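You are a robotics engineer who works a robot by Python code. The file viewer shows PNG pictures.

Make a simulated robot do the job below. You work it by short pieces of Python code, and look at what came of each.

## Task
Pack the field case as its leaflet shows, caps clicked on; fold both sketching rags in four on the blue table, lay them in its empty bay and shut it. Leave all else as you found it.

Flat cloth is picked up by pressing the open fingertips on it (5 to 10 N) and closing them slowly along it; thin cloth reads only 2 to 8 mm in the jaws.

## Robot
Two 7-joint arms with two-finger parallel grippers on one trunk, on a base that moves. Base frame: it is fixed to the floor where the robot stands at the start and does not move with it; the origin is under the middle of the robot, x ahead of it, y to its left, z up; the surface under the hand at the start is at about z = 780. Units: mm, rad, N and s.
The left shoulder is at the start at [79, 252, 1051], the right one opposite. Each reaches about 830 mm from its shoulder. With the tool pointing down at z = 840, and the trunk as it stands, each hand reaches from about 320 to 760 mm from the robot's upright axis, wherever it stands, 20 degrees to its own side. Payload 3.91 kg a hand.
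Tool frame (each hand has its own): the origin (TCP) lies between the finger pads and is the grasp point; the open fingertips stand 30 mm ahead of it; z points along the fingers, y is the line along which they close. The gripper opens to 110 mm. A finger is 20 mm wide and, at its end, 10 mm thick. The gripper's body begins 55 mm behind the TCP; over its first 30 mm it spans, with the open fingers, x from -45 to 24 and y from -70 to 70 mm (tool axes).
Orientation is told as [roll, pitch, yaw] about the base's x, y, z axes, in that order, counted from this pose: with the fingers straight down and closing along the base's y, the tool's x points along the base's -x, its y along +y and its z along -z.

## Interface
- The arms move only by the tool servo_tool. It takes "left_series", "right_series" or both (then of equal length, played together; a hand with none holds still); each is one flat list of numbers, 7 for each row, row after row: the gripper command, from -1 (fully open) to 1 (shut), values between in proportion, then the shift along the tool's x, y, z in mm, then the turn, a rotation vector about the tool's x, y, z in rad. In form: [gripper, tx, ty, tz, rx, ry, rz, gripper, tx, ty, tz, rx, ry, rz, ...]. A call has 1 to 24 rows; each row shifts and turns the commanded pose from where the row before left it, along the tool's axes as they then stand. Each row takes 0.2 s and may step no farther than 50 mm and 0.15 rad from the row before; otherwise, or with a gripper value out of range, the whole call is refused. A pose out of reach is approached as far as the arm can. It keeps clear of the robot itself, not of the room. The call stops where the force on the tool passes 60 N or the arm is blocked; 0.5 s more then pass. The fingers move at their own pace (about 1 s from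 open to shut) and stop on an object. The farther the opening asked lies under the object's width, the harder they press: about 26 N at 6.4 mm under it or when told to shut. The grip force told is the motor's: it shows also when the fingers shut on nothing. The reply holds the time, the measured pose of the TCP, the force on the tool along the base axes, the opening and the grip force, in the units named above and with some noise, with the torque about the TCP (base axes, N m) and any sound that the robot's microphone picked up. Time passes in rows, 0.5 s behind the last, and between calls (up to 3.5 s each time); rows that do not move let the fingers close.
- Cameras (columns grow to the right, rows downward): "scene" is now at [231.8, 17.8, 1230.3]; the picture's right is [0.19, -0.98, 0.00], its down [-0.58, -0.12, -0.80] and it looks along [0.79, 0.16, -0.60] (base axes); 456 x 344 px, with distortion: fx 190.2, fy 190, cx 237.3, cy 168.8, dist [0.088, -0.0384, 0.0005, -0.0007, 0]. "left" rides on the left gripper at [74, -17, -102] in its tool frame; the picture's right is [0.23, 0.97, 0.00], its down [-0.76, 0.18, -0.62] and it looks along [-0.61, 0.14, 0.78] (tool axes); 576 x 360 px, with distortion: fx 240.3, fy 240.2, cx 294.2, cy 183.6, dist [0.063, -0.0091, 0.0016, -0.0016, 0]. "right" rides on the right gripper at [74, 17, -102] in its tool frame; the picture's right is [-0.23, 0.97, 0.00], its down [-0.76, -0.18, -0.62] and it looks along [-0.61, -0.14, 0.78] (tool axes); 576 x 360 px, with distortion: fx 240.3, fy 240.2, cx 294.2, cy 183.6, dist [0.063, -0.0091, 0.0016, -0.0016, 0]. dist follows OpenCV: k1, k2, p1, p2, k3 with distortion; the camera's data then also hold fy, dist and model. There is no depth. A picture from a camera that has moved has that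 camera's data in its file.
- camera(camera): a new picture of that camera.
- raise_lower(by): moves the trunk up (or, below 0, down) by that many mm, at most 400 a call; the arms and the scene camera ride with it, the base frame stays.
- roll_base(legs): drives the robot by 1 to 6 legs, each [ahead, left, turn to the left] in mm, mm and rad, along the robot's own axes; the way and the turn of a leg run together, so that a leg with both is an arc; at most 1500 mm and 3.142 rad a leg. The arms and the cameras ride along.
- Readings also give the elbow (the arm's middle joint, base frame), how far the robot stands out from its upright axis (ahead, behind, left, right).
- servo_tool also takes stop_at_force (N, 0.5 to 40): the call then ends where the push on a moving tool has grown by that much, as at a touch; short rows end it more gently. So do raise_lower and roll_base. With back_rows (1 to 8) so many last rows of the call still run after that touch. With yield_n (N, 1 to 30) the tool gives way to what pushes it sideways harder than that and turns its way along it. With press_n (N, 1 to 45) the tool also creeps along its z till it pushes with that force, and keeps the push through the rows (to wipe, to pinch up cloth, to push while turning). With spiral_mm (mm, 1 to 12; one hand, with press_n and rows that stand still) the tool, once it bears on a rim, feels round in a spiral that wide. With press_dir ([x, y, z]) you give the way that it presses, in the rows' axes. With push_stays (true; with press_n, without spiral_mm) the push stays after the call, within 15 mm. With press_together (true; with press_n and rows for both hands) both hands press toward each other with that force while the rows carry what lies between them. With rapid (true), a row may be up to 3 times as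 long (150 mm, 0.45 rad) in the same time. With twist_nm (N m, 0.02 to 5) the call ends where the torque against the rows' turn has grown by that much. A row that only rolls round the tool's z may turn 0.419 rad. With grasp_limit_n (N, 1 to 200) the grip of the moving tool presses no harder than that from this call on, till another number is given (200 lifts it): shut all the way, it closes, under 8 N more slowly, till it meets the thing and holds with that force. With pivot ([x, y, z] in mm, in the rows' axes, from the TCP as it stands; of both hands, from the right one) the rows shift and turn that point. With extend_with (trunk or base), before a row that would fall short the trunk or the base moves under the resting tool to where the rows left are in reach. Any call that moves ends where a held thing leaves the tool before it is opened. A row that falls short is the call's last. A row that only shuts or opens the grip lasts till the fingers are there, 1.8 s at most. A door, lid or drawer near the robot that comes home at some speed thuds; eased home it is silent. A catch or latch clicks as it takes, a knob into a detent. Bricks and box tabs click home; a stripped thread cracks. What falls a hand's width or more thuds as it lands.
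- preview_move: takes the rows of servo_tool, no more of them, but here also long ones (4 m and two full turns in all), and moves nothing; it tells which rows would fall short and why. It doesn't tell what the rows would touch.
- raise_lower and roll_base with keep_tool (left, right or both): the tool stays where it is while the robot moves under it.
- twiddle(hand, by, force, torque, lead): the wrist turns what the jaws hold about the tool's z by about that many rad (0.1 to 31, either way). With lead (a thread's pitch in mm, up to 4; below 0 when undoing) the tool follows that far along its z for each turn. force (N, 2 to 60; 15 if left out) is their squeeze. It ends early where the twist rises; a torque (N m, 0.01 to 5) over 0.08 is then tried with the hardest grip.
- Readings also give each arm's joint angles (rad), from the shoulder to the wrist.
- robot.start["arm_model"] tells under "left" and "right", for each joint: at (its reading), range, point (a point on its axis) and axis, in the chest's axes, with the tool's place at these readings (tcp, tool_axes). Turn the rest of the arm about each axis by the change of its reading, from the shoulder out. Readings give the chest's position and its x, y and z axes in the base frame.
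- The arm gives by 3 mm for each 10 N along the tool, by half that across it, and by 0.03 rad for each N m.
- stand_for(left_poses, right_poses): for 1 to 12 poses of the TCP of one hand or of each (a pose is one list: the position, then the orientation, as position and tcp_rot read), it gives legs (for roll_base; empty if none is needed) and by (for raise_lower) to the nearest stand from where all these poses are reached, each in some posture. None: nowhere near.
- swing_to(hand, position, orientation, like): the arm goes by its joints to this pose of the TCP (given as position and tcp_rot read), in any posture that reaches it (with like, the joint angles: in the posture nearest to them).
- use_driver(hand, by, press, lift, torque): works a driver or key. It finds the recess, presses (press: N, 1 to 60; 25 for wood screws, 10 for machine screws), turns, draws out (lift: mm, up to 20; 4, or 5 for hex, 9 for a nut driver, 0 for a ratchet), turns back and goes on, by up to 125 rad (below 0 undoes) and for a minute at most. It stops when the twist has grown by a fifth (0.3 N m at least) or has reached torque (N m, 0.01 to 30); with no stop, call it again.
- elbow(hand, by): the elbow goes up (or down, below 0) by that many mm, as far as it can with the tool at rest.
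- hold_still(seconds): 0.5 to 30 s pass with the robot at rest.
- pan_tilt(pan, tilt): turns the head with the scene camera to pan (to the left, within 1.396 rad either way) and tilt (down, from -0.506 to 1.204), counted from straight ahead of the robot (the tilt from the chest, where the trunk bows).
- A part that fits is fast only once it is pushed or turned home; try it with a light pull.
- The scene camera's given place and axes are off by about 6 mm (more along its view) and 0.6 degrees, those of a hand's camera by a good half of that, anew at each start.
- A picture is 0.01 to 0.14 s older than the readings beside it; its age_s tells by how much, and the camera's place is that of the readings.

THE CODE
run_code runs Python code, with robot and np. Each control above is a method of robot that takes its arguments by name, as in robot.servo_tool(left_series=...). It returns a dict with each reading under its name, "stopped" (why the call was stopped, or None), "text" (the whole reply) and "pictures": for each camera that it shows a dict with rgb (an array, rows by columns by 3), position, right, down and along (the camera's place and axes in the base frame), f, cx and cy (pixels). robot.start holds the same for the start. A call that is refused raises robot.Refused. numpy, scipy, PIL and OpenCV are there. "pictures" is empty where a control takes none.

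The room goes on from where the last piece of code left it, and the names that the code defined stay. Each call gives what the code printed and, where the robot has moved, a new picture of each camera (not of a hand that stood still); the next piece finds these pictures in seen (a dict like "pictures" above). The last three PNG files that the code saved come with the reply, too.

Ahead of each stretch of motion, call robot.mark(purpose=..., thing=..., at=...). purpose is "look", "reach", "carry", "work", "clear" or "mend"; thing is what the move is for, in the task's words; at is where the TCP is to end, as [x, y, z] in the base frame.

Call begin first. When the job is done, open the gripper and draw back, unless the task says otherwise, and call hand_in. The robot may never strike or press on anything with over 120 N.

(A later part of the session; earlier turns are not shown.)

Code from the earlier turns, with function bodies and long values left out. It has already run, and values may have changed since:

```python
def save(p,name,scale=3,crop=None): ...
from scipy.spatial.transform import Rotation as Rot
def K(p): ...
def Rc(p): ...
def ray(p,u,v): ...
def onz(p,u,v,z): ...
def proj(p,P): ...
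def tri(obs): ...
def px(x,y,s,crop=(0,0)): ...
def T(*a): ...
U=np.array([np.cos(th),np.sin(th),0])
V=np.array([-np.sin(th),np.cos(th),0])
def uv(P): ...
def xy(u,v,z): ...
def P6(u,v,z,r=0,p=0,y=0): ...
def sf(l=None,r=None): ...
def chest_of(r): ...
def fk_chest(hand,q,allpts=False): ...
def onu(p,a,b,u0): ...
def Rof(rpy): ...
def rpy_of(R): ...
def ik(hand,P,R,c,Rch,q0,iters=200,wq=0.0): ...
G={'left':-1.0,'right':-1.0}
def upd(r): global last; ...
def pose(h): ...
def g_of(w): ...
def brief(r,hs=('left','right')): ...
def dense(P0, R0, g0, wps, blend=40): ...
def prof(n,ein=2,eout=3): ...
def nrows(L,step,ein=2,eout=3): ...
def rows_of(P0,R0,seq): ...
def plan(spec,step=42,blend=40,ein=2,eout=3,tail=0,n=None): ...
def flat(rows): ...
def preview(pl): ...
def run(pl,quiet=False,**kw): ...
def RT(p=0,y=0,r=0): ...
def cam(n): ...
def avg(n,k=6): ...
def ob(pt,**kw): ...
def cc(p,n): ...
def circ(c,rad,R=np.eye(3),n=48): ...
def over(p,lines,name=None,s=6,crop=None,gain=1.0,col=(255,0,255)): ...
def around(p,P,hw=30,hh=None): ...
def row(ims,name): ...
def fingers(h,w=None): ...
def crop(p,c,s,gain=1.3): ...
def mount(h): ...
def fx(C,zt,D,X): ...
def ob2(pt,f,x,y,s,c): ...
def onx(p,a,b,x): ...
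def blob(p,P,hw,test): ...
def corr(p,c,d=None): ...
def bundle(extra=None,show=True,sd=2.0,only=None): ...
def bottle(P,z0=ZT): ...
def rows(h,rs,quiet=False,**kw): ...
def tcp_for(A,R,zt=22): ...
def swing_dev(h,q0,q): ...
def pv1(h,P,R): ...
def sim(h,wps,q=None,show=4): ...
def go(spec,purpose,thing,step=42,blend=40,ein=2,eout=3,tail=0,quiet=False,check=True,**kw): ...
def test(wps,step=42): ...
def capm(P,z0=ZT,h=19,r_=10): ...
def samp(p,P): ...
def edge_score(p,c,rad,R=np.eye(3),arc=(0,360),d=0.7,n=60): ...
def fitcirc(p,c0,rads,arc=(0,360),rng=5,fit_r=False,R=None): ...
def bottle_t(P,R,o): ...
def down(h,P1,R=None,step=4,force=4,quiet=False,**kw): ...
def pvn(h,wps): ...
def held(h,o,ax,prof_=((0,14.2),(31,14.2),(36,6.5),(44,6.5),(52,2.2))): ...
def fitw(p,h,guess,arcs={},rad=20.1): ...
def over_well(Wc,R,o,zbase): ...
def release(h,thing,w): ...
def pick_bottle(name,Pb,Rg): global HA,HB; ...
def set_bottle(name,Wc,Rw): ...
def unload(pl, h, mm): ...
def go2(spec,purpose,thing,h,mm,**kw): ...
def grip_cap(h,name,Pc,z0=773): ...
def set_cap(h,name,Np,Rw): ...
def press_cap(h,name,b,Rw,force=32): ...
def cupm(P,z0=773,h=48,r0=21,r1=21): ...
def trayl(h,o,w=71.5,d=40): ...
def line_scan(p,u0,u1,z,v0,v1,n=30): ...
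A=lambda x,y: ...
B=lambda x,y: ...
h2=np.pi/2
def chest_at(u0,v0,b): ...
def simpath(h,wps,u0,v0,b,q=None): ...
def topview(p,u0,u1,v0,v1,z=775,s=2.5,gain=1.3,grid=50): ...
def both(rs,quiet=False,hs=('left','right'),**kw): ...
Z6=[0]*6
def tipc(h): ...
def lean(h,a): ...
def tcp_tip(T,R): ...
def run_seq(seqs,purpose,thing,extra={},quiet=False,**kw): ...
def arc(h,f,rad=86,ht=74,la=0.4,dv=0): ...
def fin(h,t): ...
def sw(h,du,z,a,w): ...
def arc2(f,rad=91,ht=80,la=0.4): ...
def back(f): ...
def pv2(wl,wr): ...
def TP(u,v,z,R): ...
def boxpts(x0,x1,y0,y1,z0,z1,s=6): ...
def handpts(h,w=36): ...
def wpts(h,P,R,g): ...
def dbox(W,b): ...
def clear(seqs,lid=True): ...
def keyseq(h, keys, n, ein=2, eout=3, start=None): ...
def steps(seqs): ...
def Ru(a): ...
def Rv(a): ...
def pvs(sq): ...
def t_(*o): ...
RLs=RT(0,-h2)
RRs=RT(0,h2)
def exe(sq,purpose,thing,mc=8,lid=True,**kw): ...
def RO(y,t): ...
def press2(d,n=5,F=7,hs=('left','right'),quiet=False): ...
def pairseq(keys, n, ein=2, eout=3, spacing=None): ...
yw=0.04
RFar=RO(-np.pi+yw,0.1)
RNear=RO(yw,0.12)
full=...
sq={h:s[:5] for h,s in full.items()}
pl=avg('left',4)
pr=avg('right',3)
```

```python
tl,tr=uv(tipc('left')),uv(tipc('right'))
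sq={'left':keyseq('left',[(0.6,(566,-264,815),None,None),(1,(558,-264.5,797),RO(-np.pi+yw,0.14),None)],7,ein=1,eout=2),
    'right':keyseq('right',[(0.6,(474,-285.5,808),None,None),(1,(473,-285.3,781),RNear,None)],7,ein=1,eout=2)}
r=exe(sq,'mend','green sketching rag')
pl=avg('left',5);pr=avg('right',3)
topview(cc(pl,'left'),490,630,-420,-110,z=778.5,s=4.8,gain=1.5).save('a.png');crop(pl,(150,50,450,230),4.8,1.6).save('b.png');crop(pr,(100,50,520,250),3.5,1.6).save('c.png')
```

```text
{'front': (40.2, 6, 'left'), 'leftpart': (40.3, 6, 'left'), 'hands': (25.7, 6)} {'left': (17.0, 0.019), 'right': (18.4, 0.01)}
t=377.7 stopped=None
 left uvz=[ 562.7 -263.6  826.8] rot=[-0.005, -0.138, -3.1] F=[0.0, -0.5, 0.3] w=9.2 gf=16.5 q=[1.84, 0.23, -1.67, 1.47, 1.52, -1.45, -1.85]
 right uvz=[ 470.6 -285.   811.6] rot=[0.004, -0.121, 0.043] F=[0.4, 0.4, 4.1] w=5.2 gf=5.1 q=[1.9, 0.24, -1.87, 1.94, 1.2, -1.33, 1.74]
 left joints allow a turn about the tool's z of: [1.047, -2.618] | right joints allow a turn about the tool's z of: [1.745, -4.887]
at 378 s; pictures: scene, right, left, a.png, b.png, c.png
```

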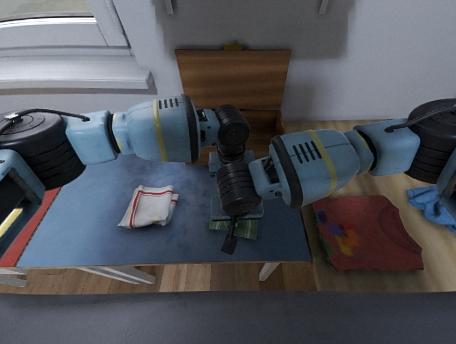

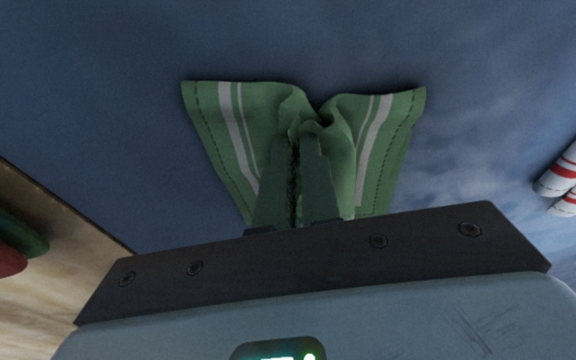

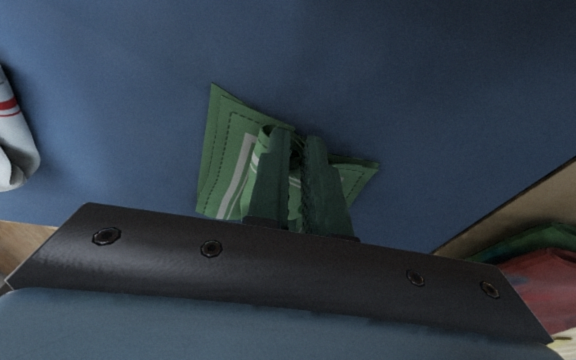

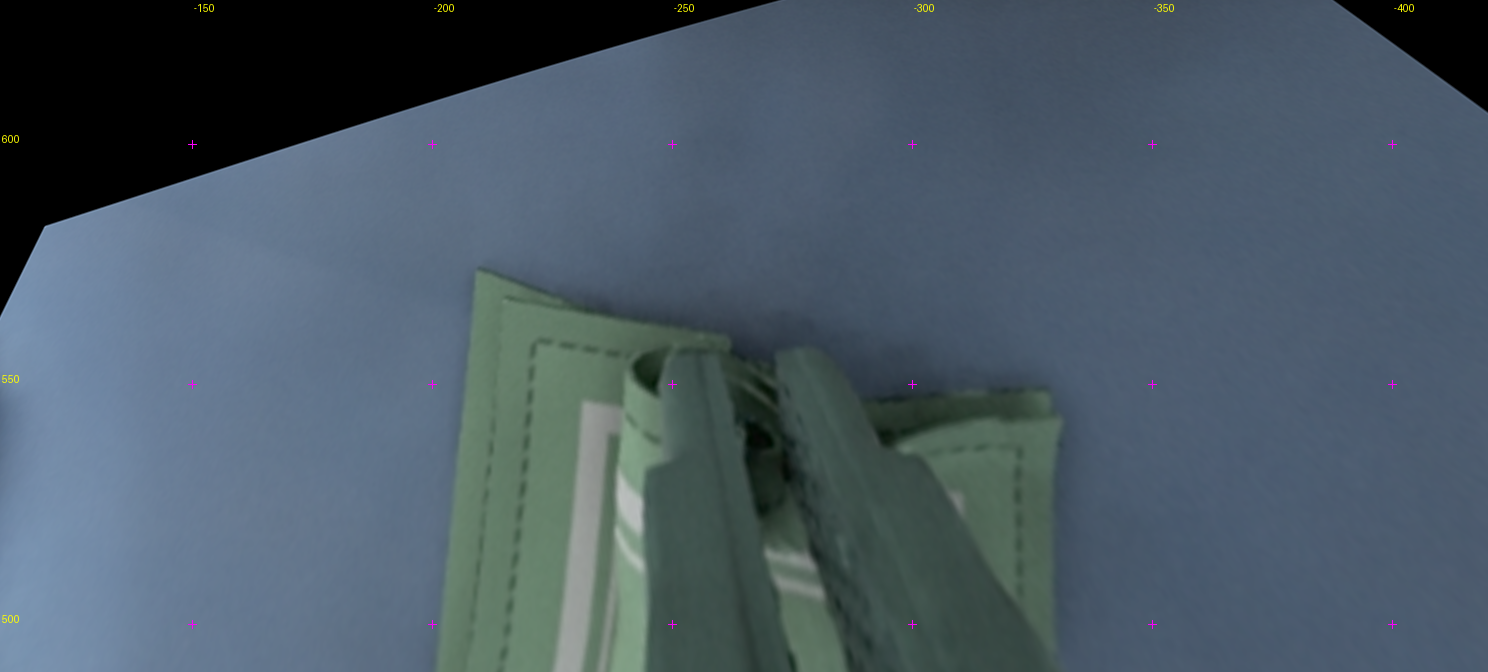

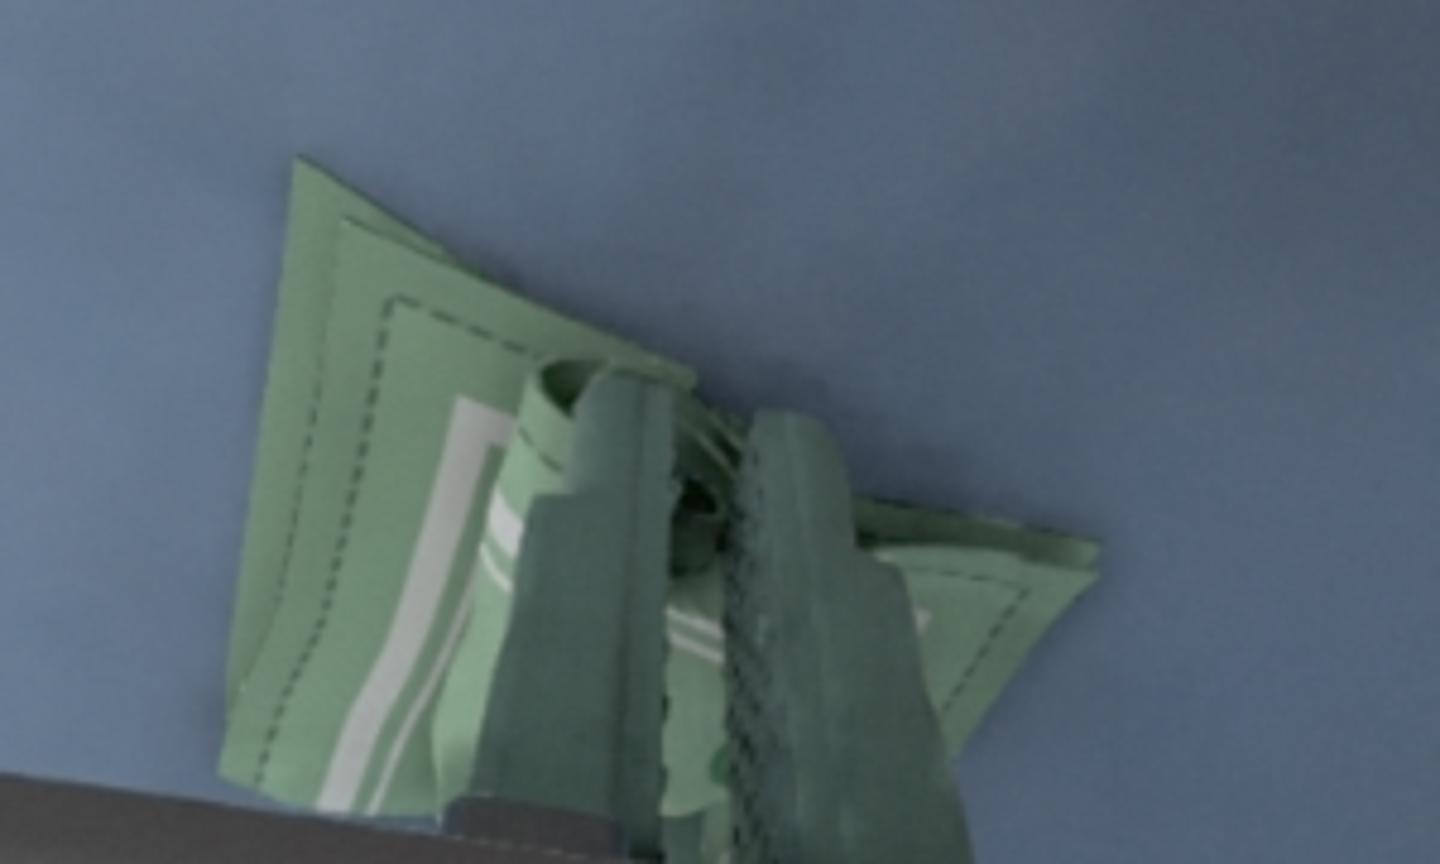

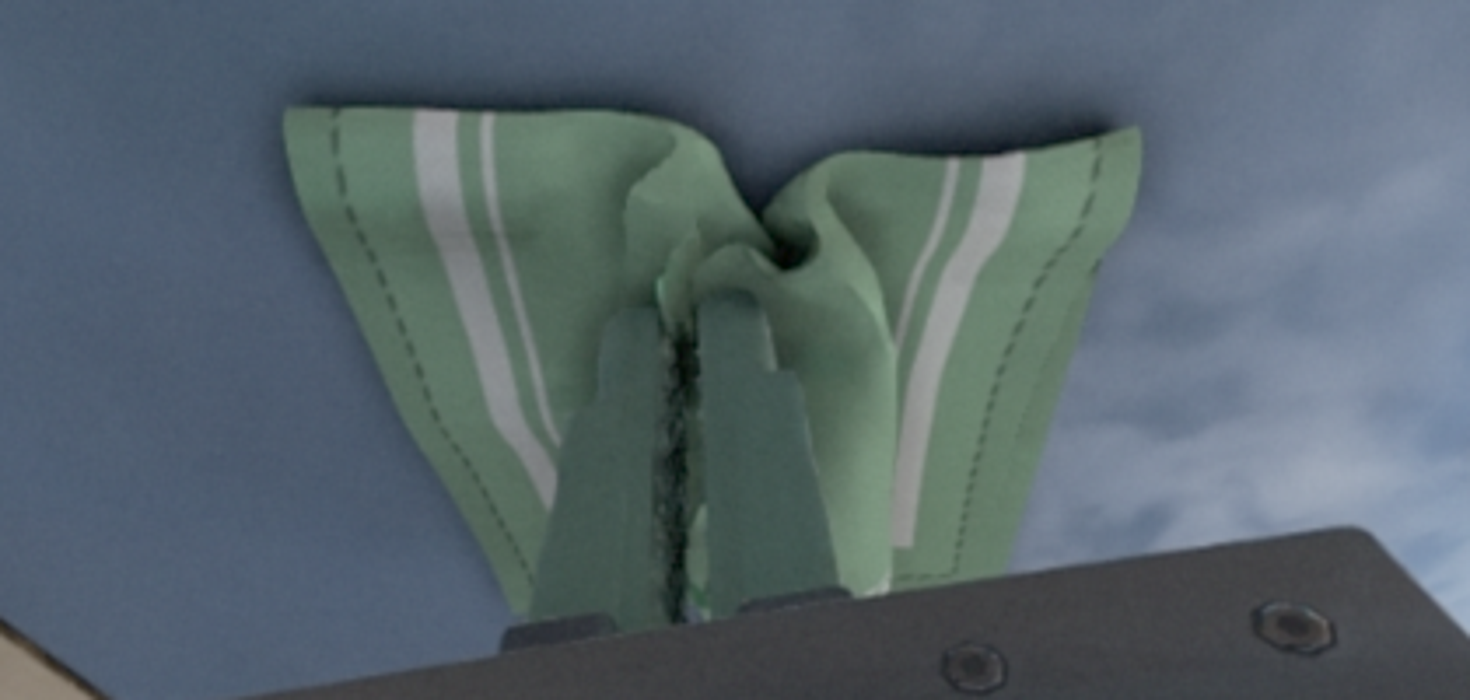

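```python
s2={}
RLt=RO(-h2,0.12);RRt=RO(h2,0.12)
for h in('left','right'):
    P,R=pose(h);s2[h]=[(P+[0,0,3],R,g_of(20)),(P+[0,0,8],R,g_of(30))]
s2['left']+=keyseq('left',[(0.2,(562,-262,838),RO(-np.pi+0.12,0.14),32),(0.6,(548,-228,840),RO(-2.35,0.13),52),(1,(512,-214,822),RLt,62)],16,ein=1,eout=3,start=s2['left'][-1])
s2['right']+=keyseq('right',[(0.2,(470,-288,832),RO(0.12,0.12),32),(0.6,(472,-322,836),RO(0.8,0.12),52),(1,(503,-333,820),RRt,62)],16,ein=1,eout=3,start=s2['right'][-1])
r=exe(s2,'mend','green sketching rag',extra={'right':2})
ps=avg('scene',8);pl=avg('left',3);pr=avg('right',3)
row([topview(cc(ps,'scene'),420,620,-370,-170,z=778,s=2.7,gain=1.5),topview(cc(pl,'left'),420,620,-360,-160,z=779,s=2.7,gain=1.5),topview(cc(pr,'right'),420,620,-380,-180,z=777,s=2.7,gain=1.5)],'a.png')
```

```text
{'front': (43.5, 0, 'left'), 'leftpart': (43.6, 0, 'left'), 'hands': (24.7, 0)} {'left': (15.1, 0.139), 'right': (19.2, 0.138)}
t=381.9 stopped=None
 left uvz=[ 512.2 -210.1  852.2] rot=[-0.005, -0.124, -1.569] F=[-0.2, 0.0, 0.2] w=61.9 gf=0.1 q=[1.83, 0.52, -1.64, 1.95, 1.36, -1.36, -0.13]
 right uvz=[ 502.  -336.7  851.6] rot=[0.002, -0.11, 1.567] F=[-0.2, 0.6, 0.2] w=62.4 gf=0.0 q=[2.03, 0.44, -1.88, 1.96, 1.46, -1.18, -0.04]
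 left joints allow a turn about the tool's z of: [2.793, -3.142] | right joints allow a turn about the tool's z of: [3.142, -2.967]
at 382 s; pictures: scene, right, left, a.png
```

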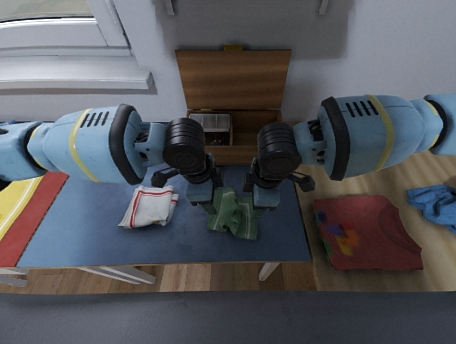

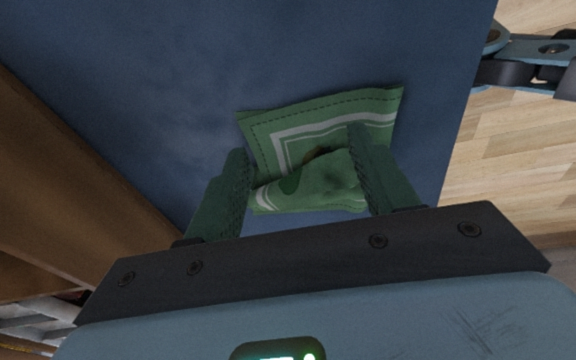

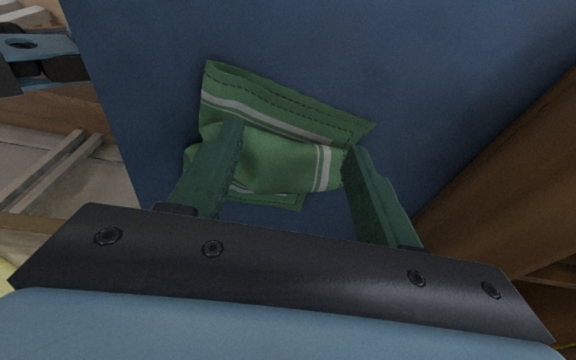

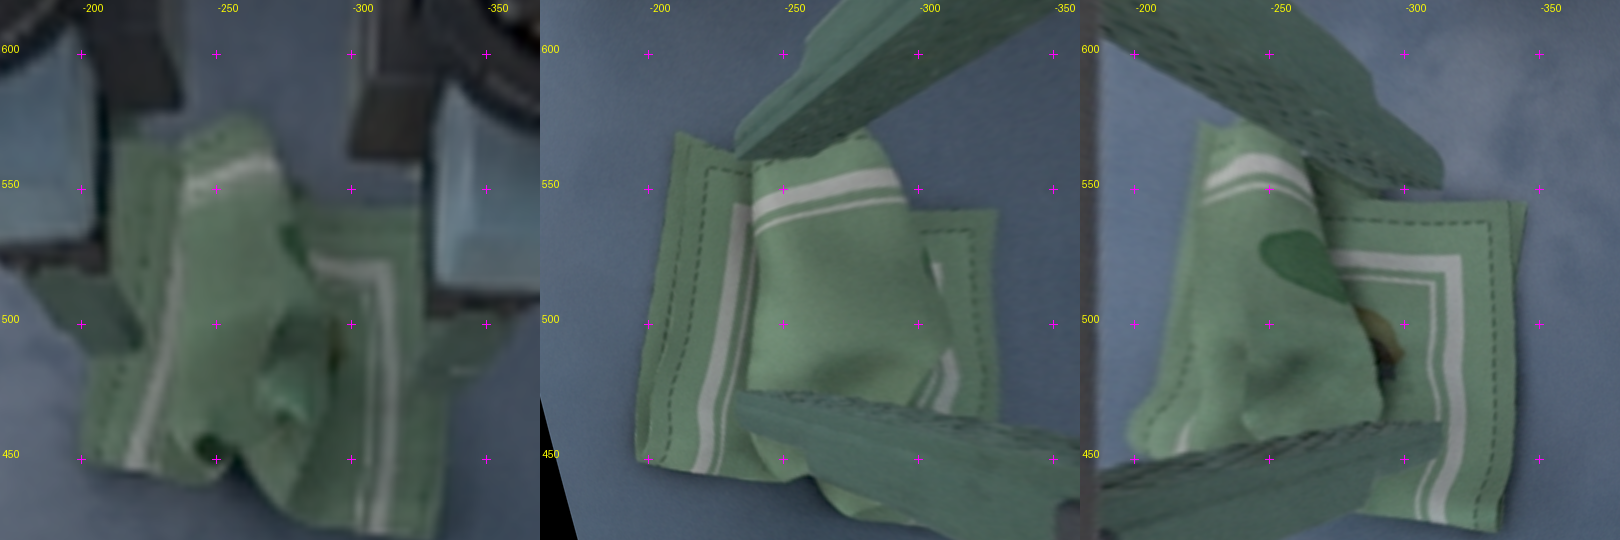

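```python
sq={'left':keyseq('left',[(1,(508,-219,785),RO(-h2-0.1,0.1),None)],5,ein=1,eout=2),'right':keyseq('right',[(1,(487,-325,784),RO(h2-0.05,0.1),None)],5,ein=1,eout=2)}
r=exe(sq,'mend','green sketching rag',quiet=True)
r=both([[G['left']]+Z6]*3,press_n=5)
ser={}
for h,d,dy in(('left',(0,62),0.08),('right',(14,-62),0.03)):
    P,R=pose(h);seq=[(P+(d[0]*U+d[1]*V)*s,Rot.from_rotvec([0,0,dy*s]).as_matrix()@R,G[h]) for s in prof(10,1,3)]
    ser[h+'_series']=flat(rows_of(P,R,seq))
robot.mark(purpose='mend',thing='green sketching rag',at=[float(a) for a in pose('left')[0]+62*V])
r=upd(robot.servo_tool(press_n=5,**ser));brief(r)
ps=avg('scene',8);pl=avg('left',3);pr=avg('right',3)
topview(cc(ps,'scene'),400,620,-430,-110,z=778,s=4.5,gain=1.5).save('a.png')
row([topview(cc(pl,'left'),420,620,-290,-110,z=779,s=4,gain=1.5),topview(cc(pr,'right'),420,620,-440,-260,z=777,s=4,gain=1.5)],'b.png')
```

```text
{'hands': (21.7, 4)} {'left': (10.9, 0.03), 'right': (11.9, 0.014)}
t=384.6 stopped=None
 left uvz=[ 509.1 -217.   810.1] rot=[-0.002, -0.094, -1.672] F=[0.2, 0.3, 0.2] w=61.9 gf=0.0 q=[1.77, 0.48, -1.7, 1.88, 1.29, -1.32, -0.23]
 right uvz=[ 487.4 -327.8  808.8] rot=[0.0, -0.103, 1.522] F=[-0.2, 0.2, 0.8] w=59.2 gf=0.1 q=[1.96, 0.4, -1.94, 1.94, 1.35, -1.13, 0.07]
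 left joints allow a turn about the tool's z of: [2.793, -3.665] | right joints allow a turn about the tool's z of: [2.967, -3.142]
t=387.2 stopped=None
 left uvz=[ 508.8 -156.2  809.1] rot=[-0.003, -0.105, -1.594] F=[-0.1, -1.8, 7.0] w=61.9 gf=0.2 q=[1.75, 0.66, -1.68, 1.97, 1.28, -1.3, -0.25]
 right uvz=[ 501.3 -388.7  807.8] rot=[0.002, -0.106, 1.55] F=[-0.6, 1.6, 6.9] w=61.9 gf=0.0 q=[1.97, 0.57, -1.95, 1.98, 1.36, -1.11, -0.1]
 left joints allow a turn about the tool's z of: [2.793, -3.316] | right joints allow a turn about the tool's z of: [3.142, -2.967]
at 387 s; pictures: scene, right, left, a.png, b.png
```

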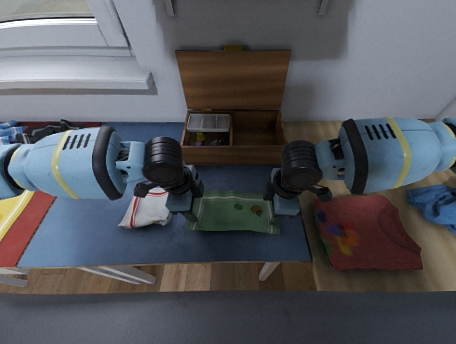

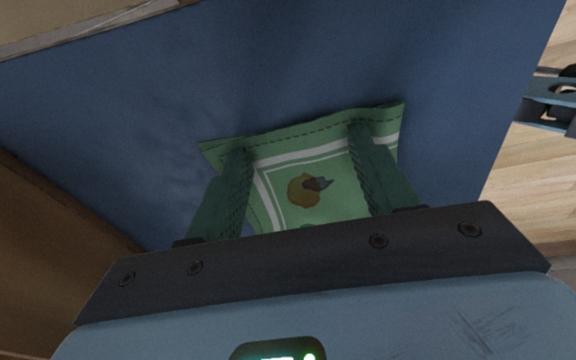

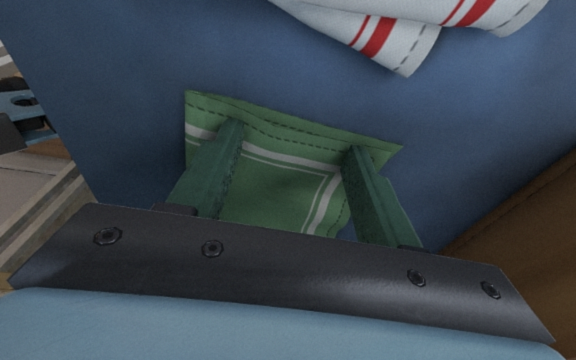

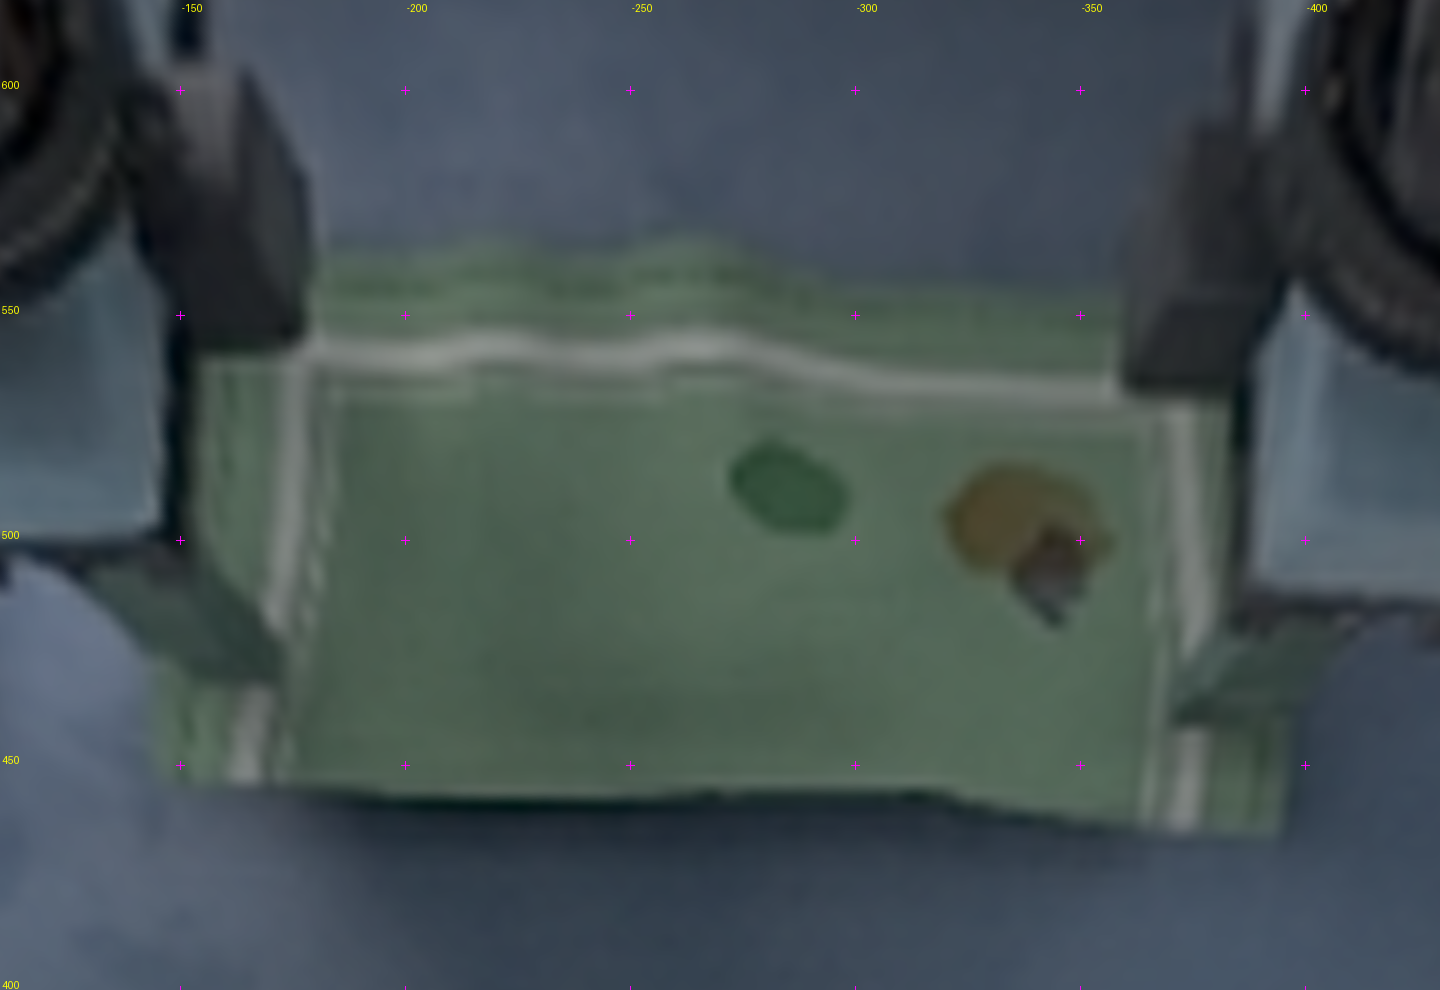

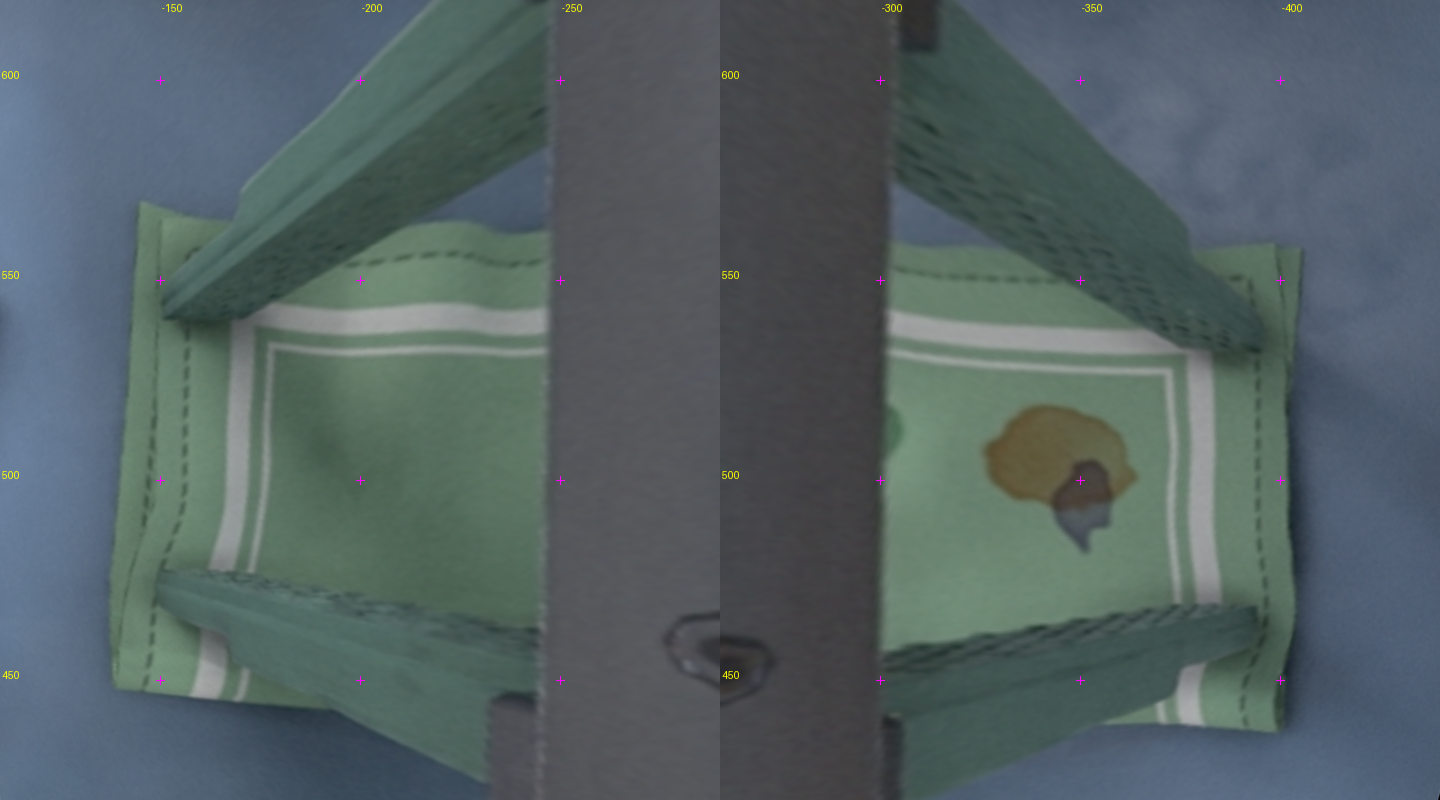

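```python
tl,tr=uv(tipc('left')),uv(tipc('right'))
sq={'left':keyseq('left',[(0.3,(511,-160,791),None,55),(0.8,(548,-163,790),RLs,26),(1,(550,-163,785),None,26)],7,ein=1,eout=2),
    'right':keyseq('right',[(0.3,(504,-385,790),None,55),(0.8,(541,-386,789),RRs,26),(1,(543,-386,783.5),None,26)],7,ein=1,eout=2)}
r=exe(sq,'mend','green sketching rag',extra={'left':3,'right':3})
pl=avg('left',4);pr=avg('right',4)
row([topview(cc(pl,'left'),500,600,-230,-110,z=779,s=6,gain=1.5),topview(cc(pr,'right'),500,600,-440,-320,z=777.5,s=6,gain=1.5)],'b.png')
```

```text
{} {'left': (18.3, 0.039), 'right': (18.1, 0.039)}
t=389.0 stopped=None
 left uvz=[ 550.  -161.7  815.4] rot=[0.002, 0.006, -1.573] F=[0.1, 0.0, 0.1] w=26.0 gf=0.0 q=[1.8, 0.55, -1.68, 1.8, 1.31, -1.4, -0.28]
 right uvz=[ 542.5 -386.3  814.3] rot=[-0.003, 0.005, 1.574] F=[-0.1, 0.1, 0.2] w=26.0 gf=0.1 q=[2.0, 0.47, -1.94, 1.81, 1.43, -1.21, -0.2]
 left joints allow a turn about the tool's z of: [2.618, -3.665] | right joints allow a turn about the tool's z of: [3.142, -2.793]
at 389 s; pictures: scene, right, left, b.png
```

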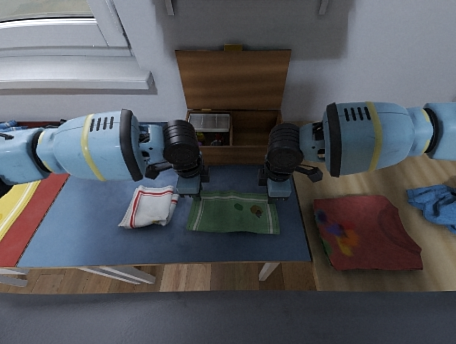

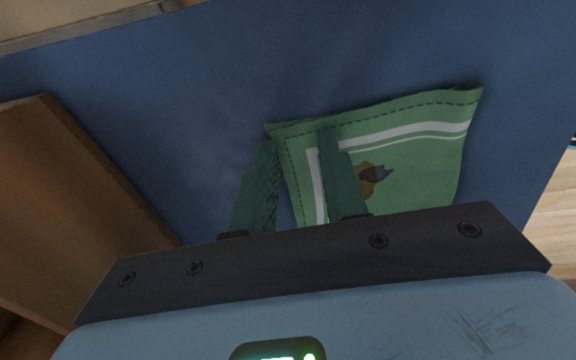

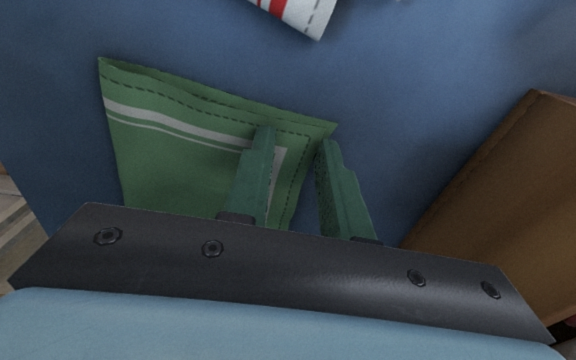

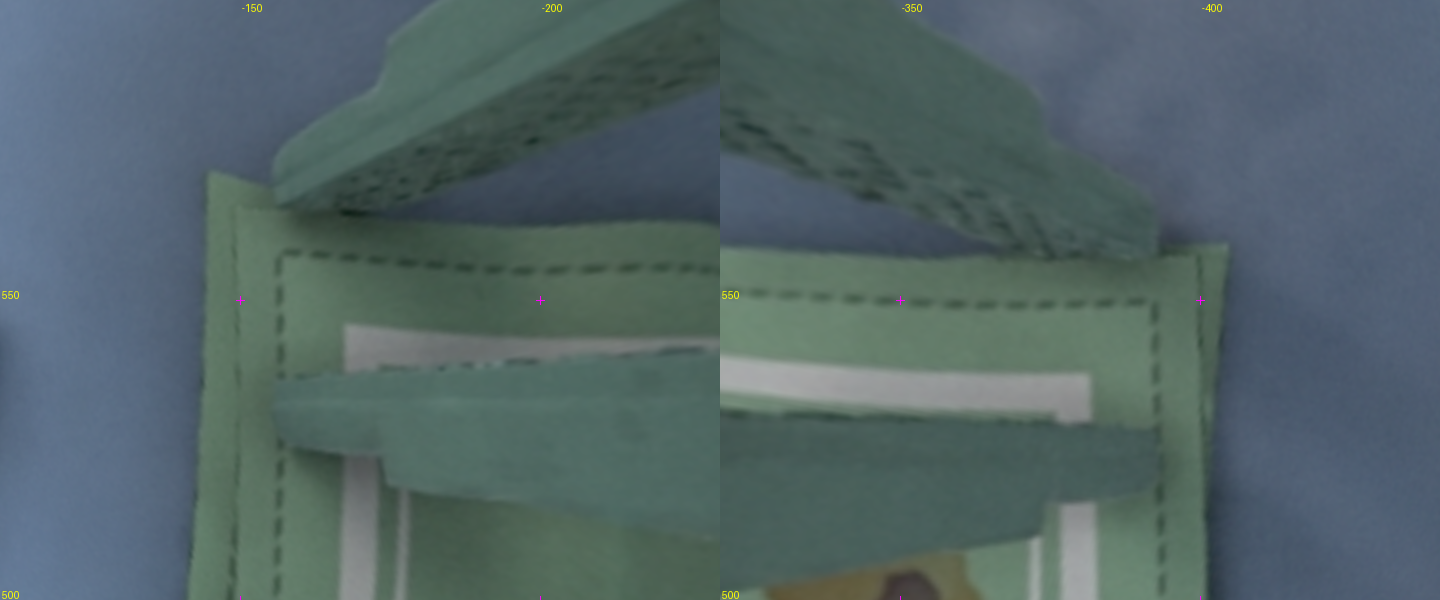

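```python
robot.mark(purpose='mend',thing='green sketching rag',at=[float(a) for a in pose('left')[0]-[0,0,7]])
r=press2({'left':(-2,0,-2),'right':(-2,0,-2)},n=4,F=6,quiet=True)
r=both([[g_of(w)]+Z6 for w in(20,14)]+[[1]+Z6],press_n=6)
tl,tr=uv(tipc('left')),uv(tipc('right'));print(tl,tr)
sq={'left':keyseq('left',[(1,(528,-163.5,822),None,None)],4,ein=1,eout=1),'right':keyseq('right',[(1,(522,-385.5,821),None,None)],4,ein=1,eout=1)}
r=exe(sq,'mend','green sketching rag',extra={'left':3,'right':3})
pl=avg('left',4);pr=avg('right',4)
row([crop(pl,(100,30,400,230),2.7,1.6),crop(pr,(190,30,490,230),2.7,1.6)],'a.png')
```

```text
t=396.1 stopped=None
 left uvz=[ 547.4 -162.   808.3] rot=[0.003, 0.007, -1.573] F=[0.2, 0.7, 4.8] w=0.0 gf=20.4 q=[1.78, 0.54, -1.68, 1.8, 1.3, -1.4, -0.28]
 right uvz=[ 540.9 -386.   807.5] rot=[-0.007, 0.003, 1.569] F=[-0.5, 1.0, 6.3] w=7.6 gf=12.2 q=[1.98, 0.47, -1.94, 1.81, 1.42, -1.2, -0.19]
 left joints allow a turn about the tool's z of: [2.793, -3.665] | right joints allow a turn about the tool's z of: [3.316, -2.793]
[ 547.5 -161.8  778.3] [ 541.2 -386.1  777.5]
{} {'left': (16.0, 0.0), 'right': (15.8, 0.0)}
t=397.3 stopped=None
 left uvz=[ 528.6 -162.8  852.7] rot=[0.002, 0.005, -1.571] F=[-0.3, -0.3, 0.1] w=0.0 gf=20.3 q=[1.83, 0.58, -1.63, 1.92, 1.35, -1.48, -0.21]
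 right uvz=[ 521.4 -385.7  851.4] rot=[-0.004, 0.004, 1.567] F=[0.0, 0.1, -0.1] w=1.9 gf=26.1 q=[2.05, 0.51, -1.89, 1.93, 1.46, -1.28, -0.13]
 left joints allow a turn about the tool's z of: [2.793, -3.316] | right joints allow a turn about the tool's z of: [3.142, -2.793]
at 397 s; pictures: scene, right, left, a.png
```

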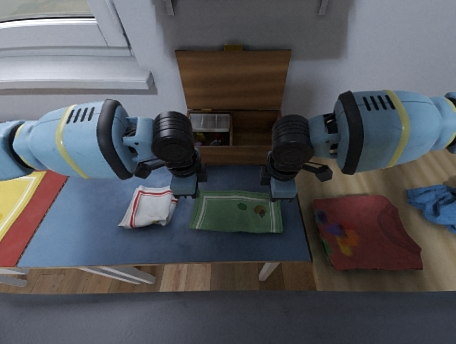

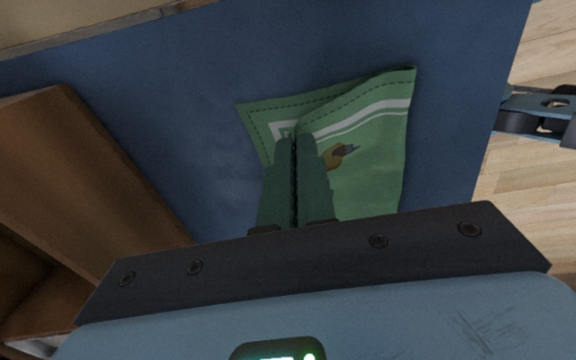

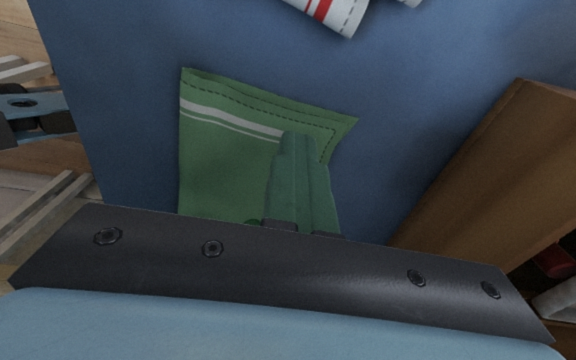

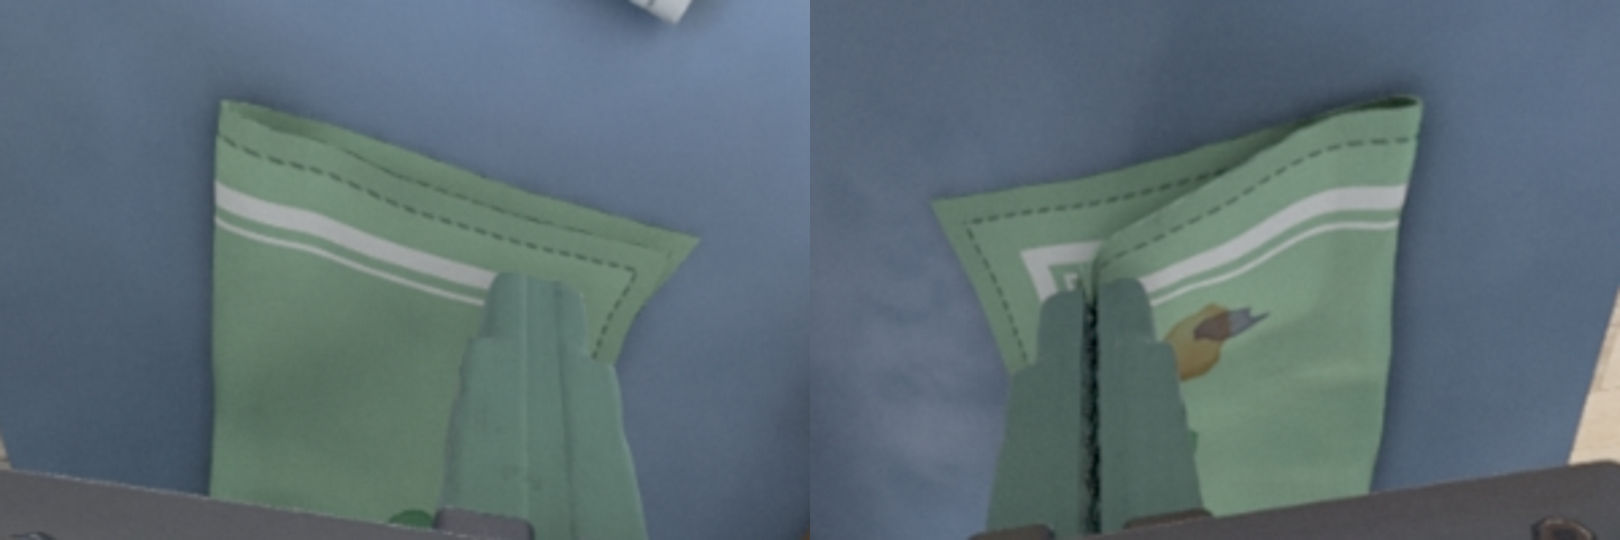

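```python
ps=avg('scene',8)
row([topview(cc(pl,'left'),430,610,-250,-110,z=779.5,s=5,gain=1.5),topview(cc(pr,'right'),430,610,-440,-300,z=777,s=5,gain=1.5)],'b.png')
topview(cc(ps,'scene'),400,620,-430,-110,z=778,s=4.5,gain=1.5).save('a.png')
```

```text
at 397 s; pictures: b.png, a.png
```

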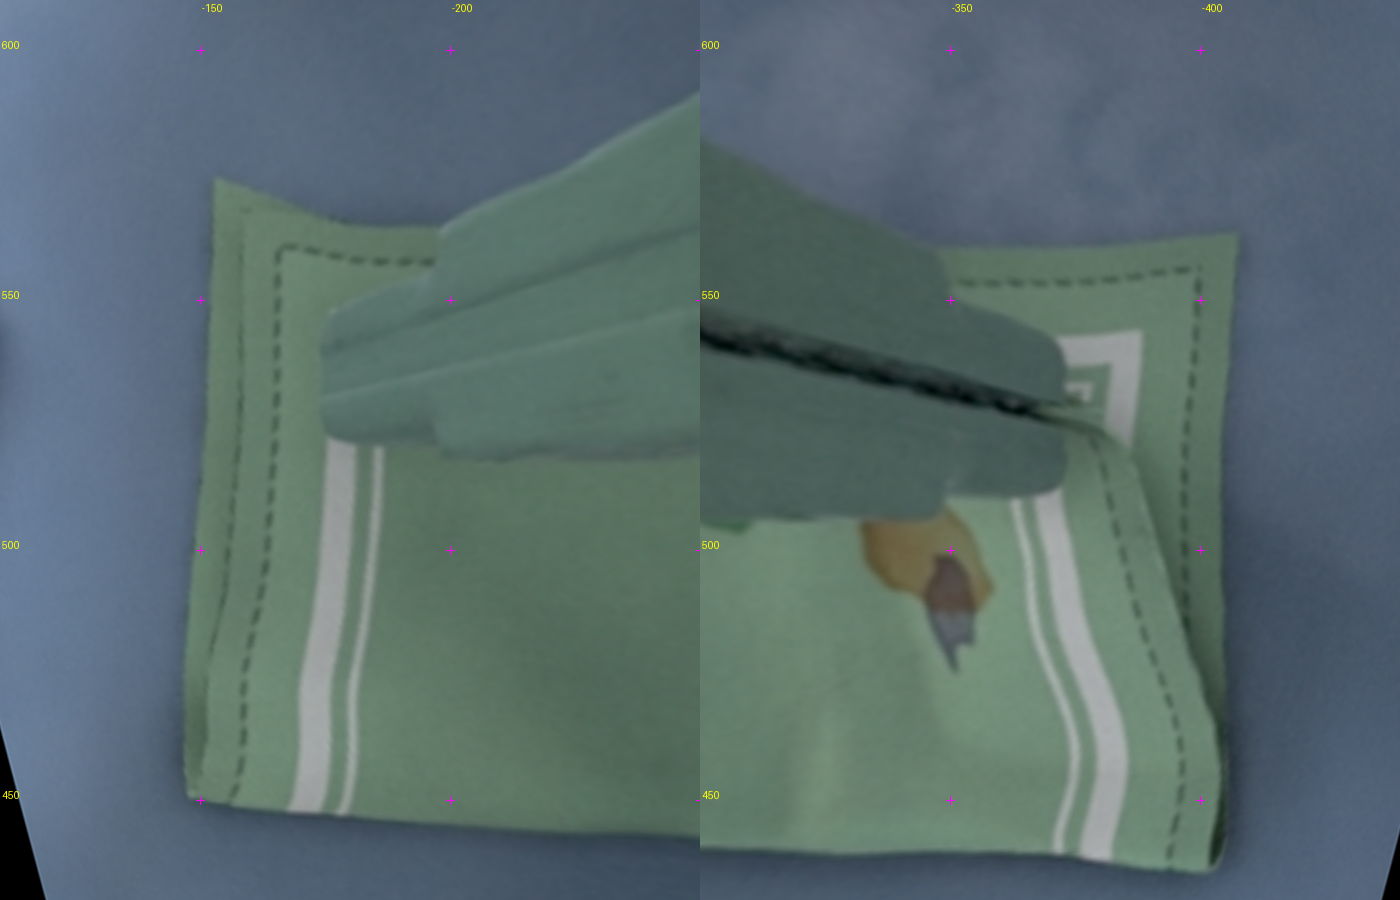

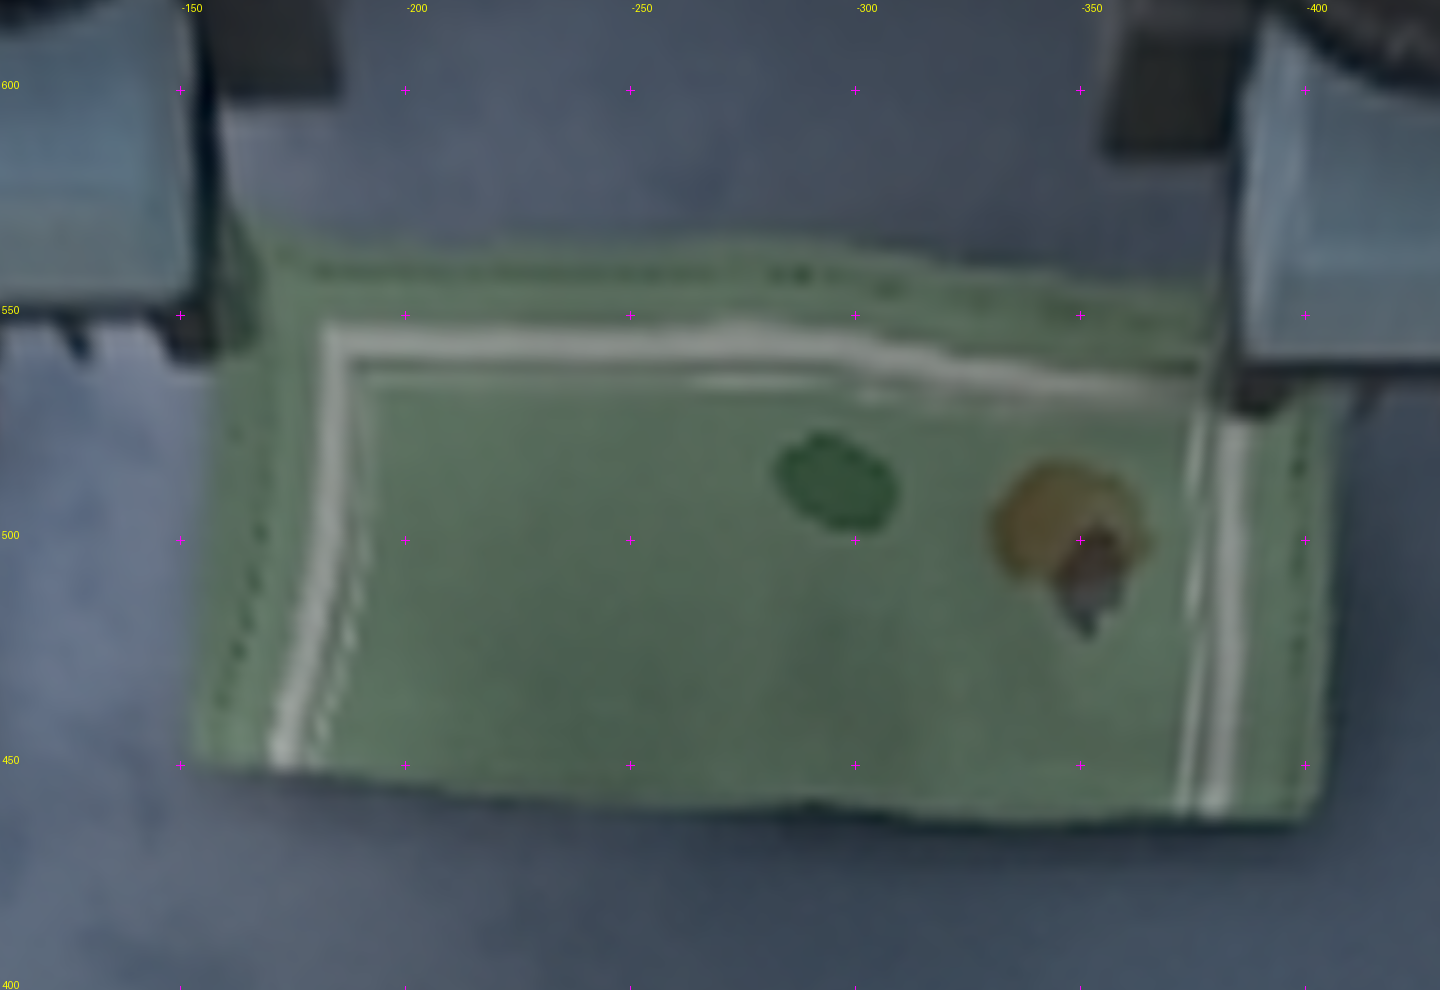

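```python
sq={'left':keyseq('left',[(0.5,(538,-170,803),None,34),(1,(542,-172,785),None,34)],6,ein=1,eout=2)}
r=exe(sq,'mend','green sketching rag',quiet=True)
r=both([[G['left']]+Z6]*4,hs=('left',),press_n=7,quiet=True)
r=both([[g_of(w)]+Z6 for w in(28,23,18,12,4)],hs=('left',),press_n=7)
if r['left_grasp_force']<3: r=both([[1]+Z6],hs=('left',),press_n=7)
pl=avg('left',4);crop(pl,(130,30,430,230),4,1.6).save('a.png')
```

```text
{} {'left': (10.5, 0.0)}
t=402.9 stopped=None
 left uvz=[ 542.1 -173.   808.1] rot=[0.007, 0.003, -1.571] F=[-0.2, 0.1, 6.8] w=2.3 gf=24.5 q=[1.76, 0.52, -1.66, 1.81, 1.28, -1.41, -0.25]
 left joints allow a turn about the tool's z of: [2.793, -3.665]
at 403 s; pictures: scene, left, a.png
```

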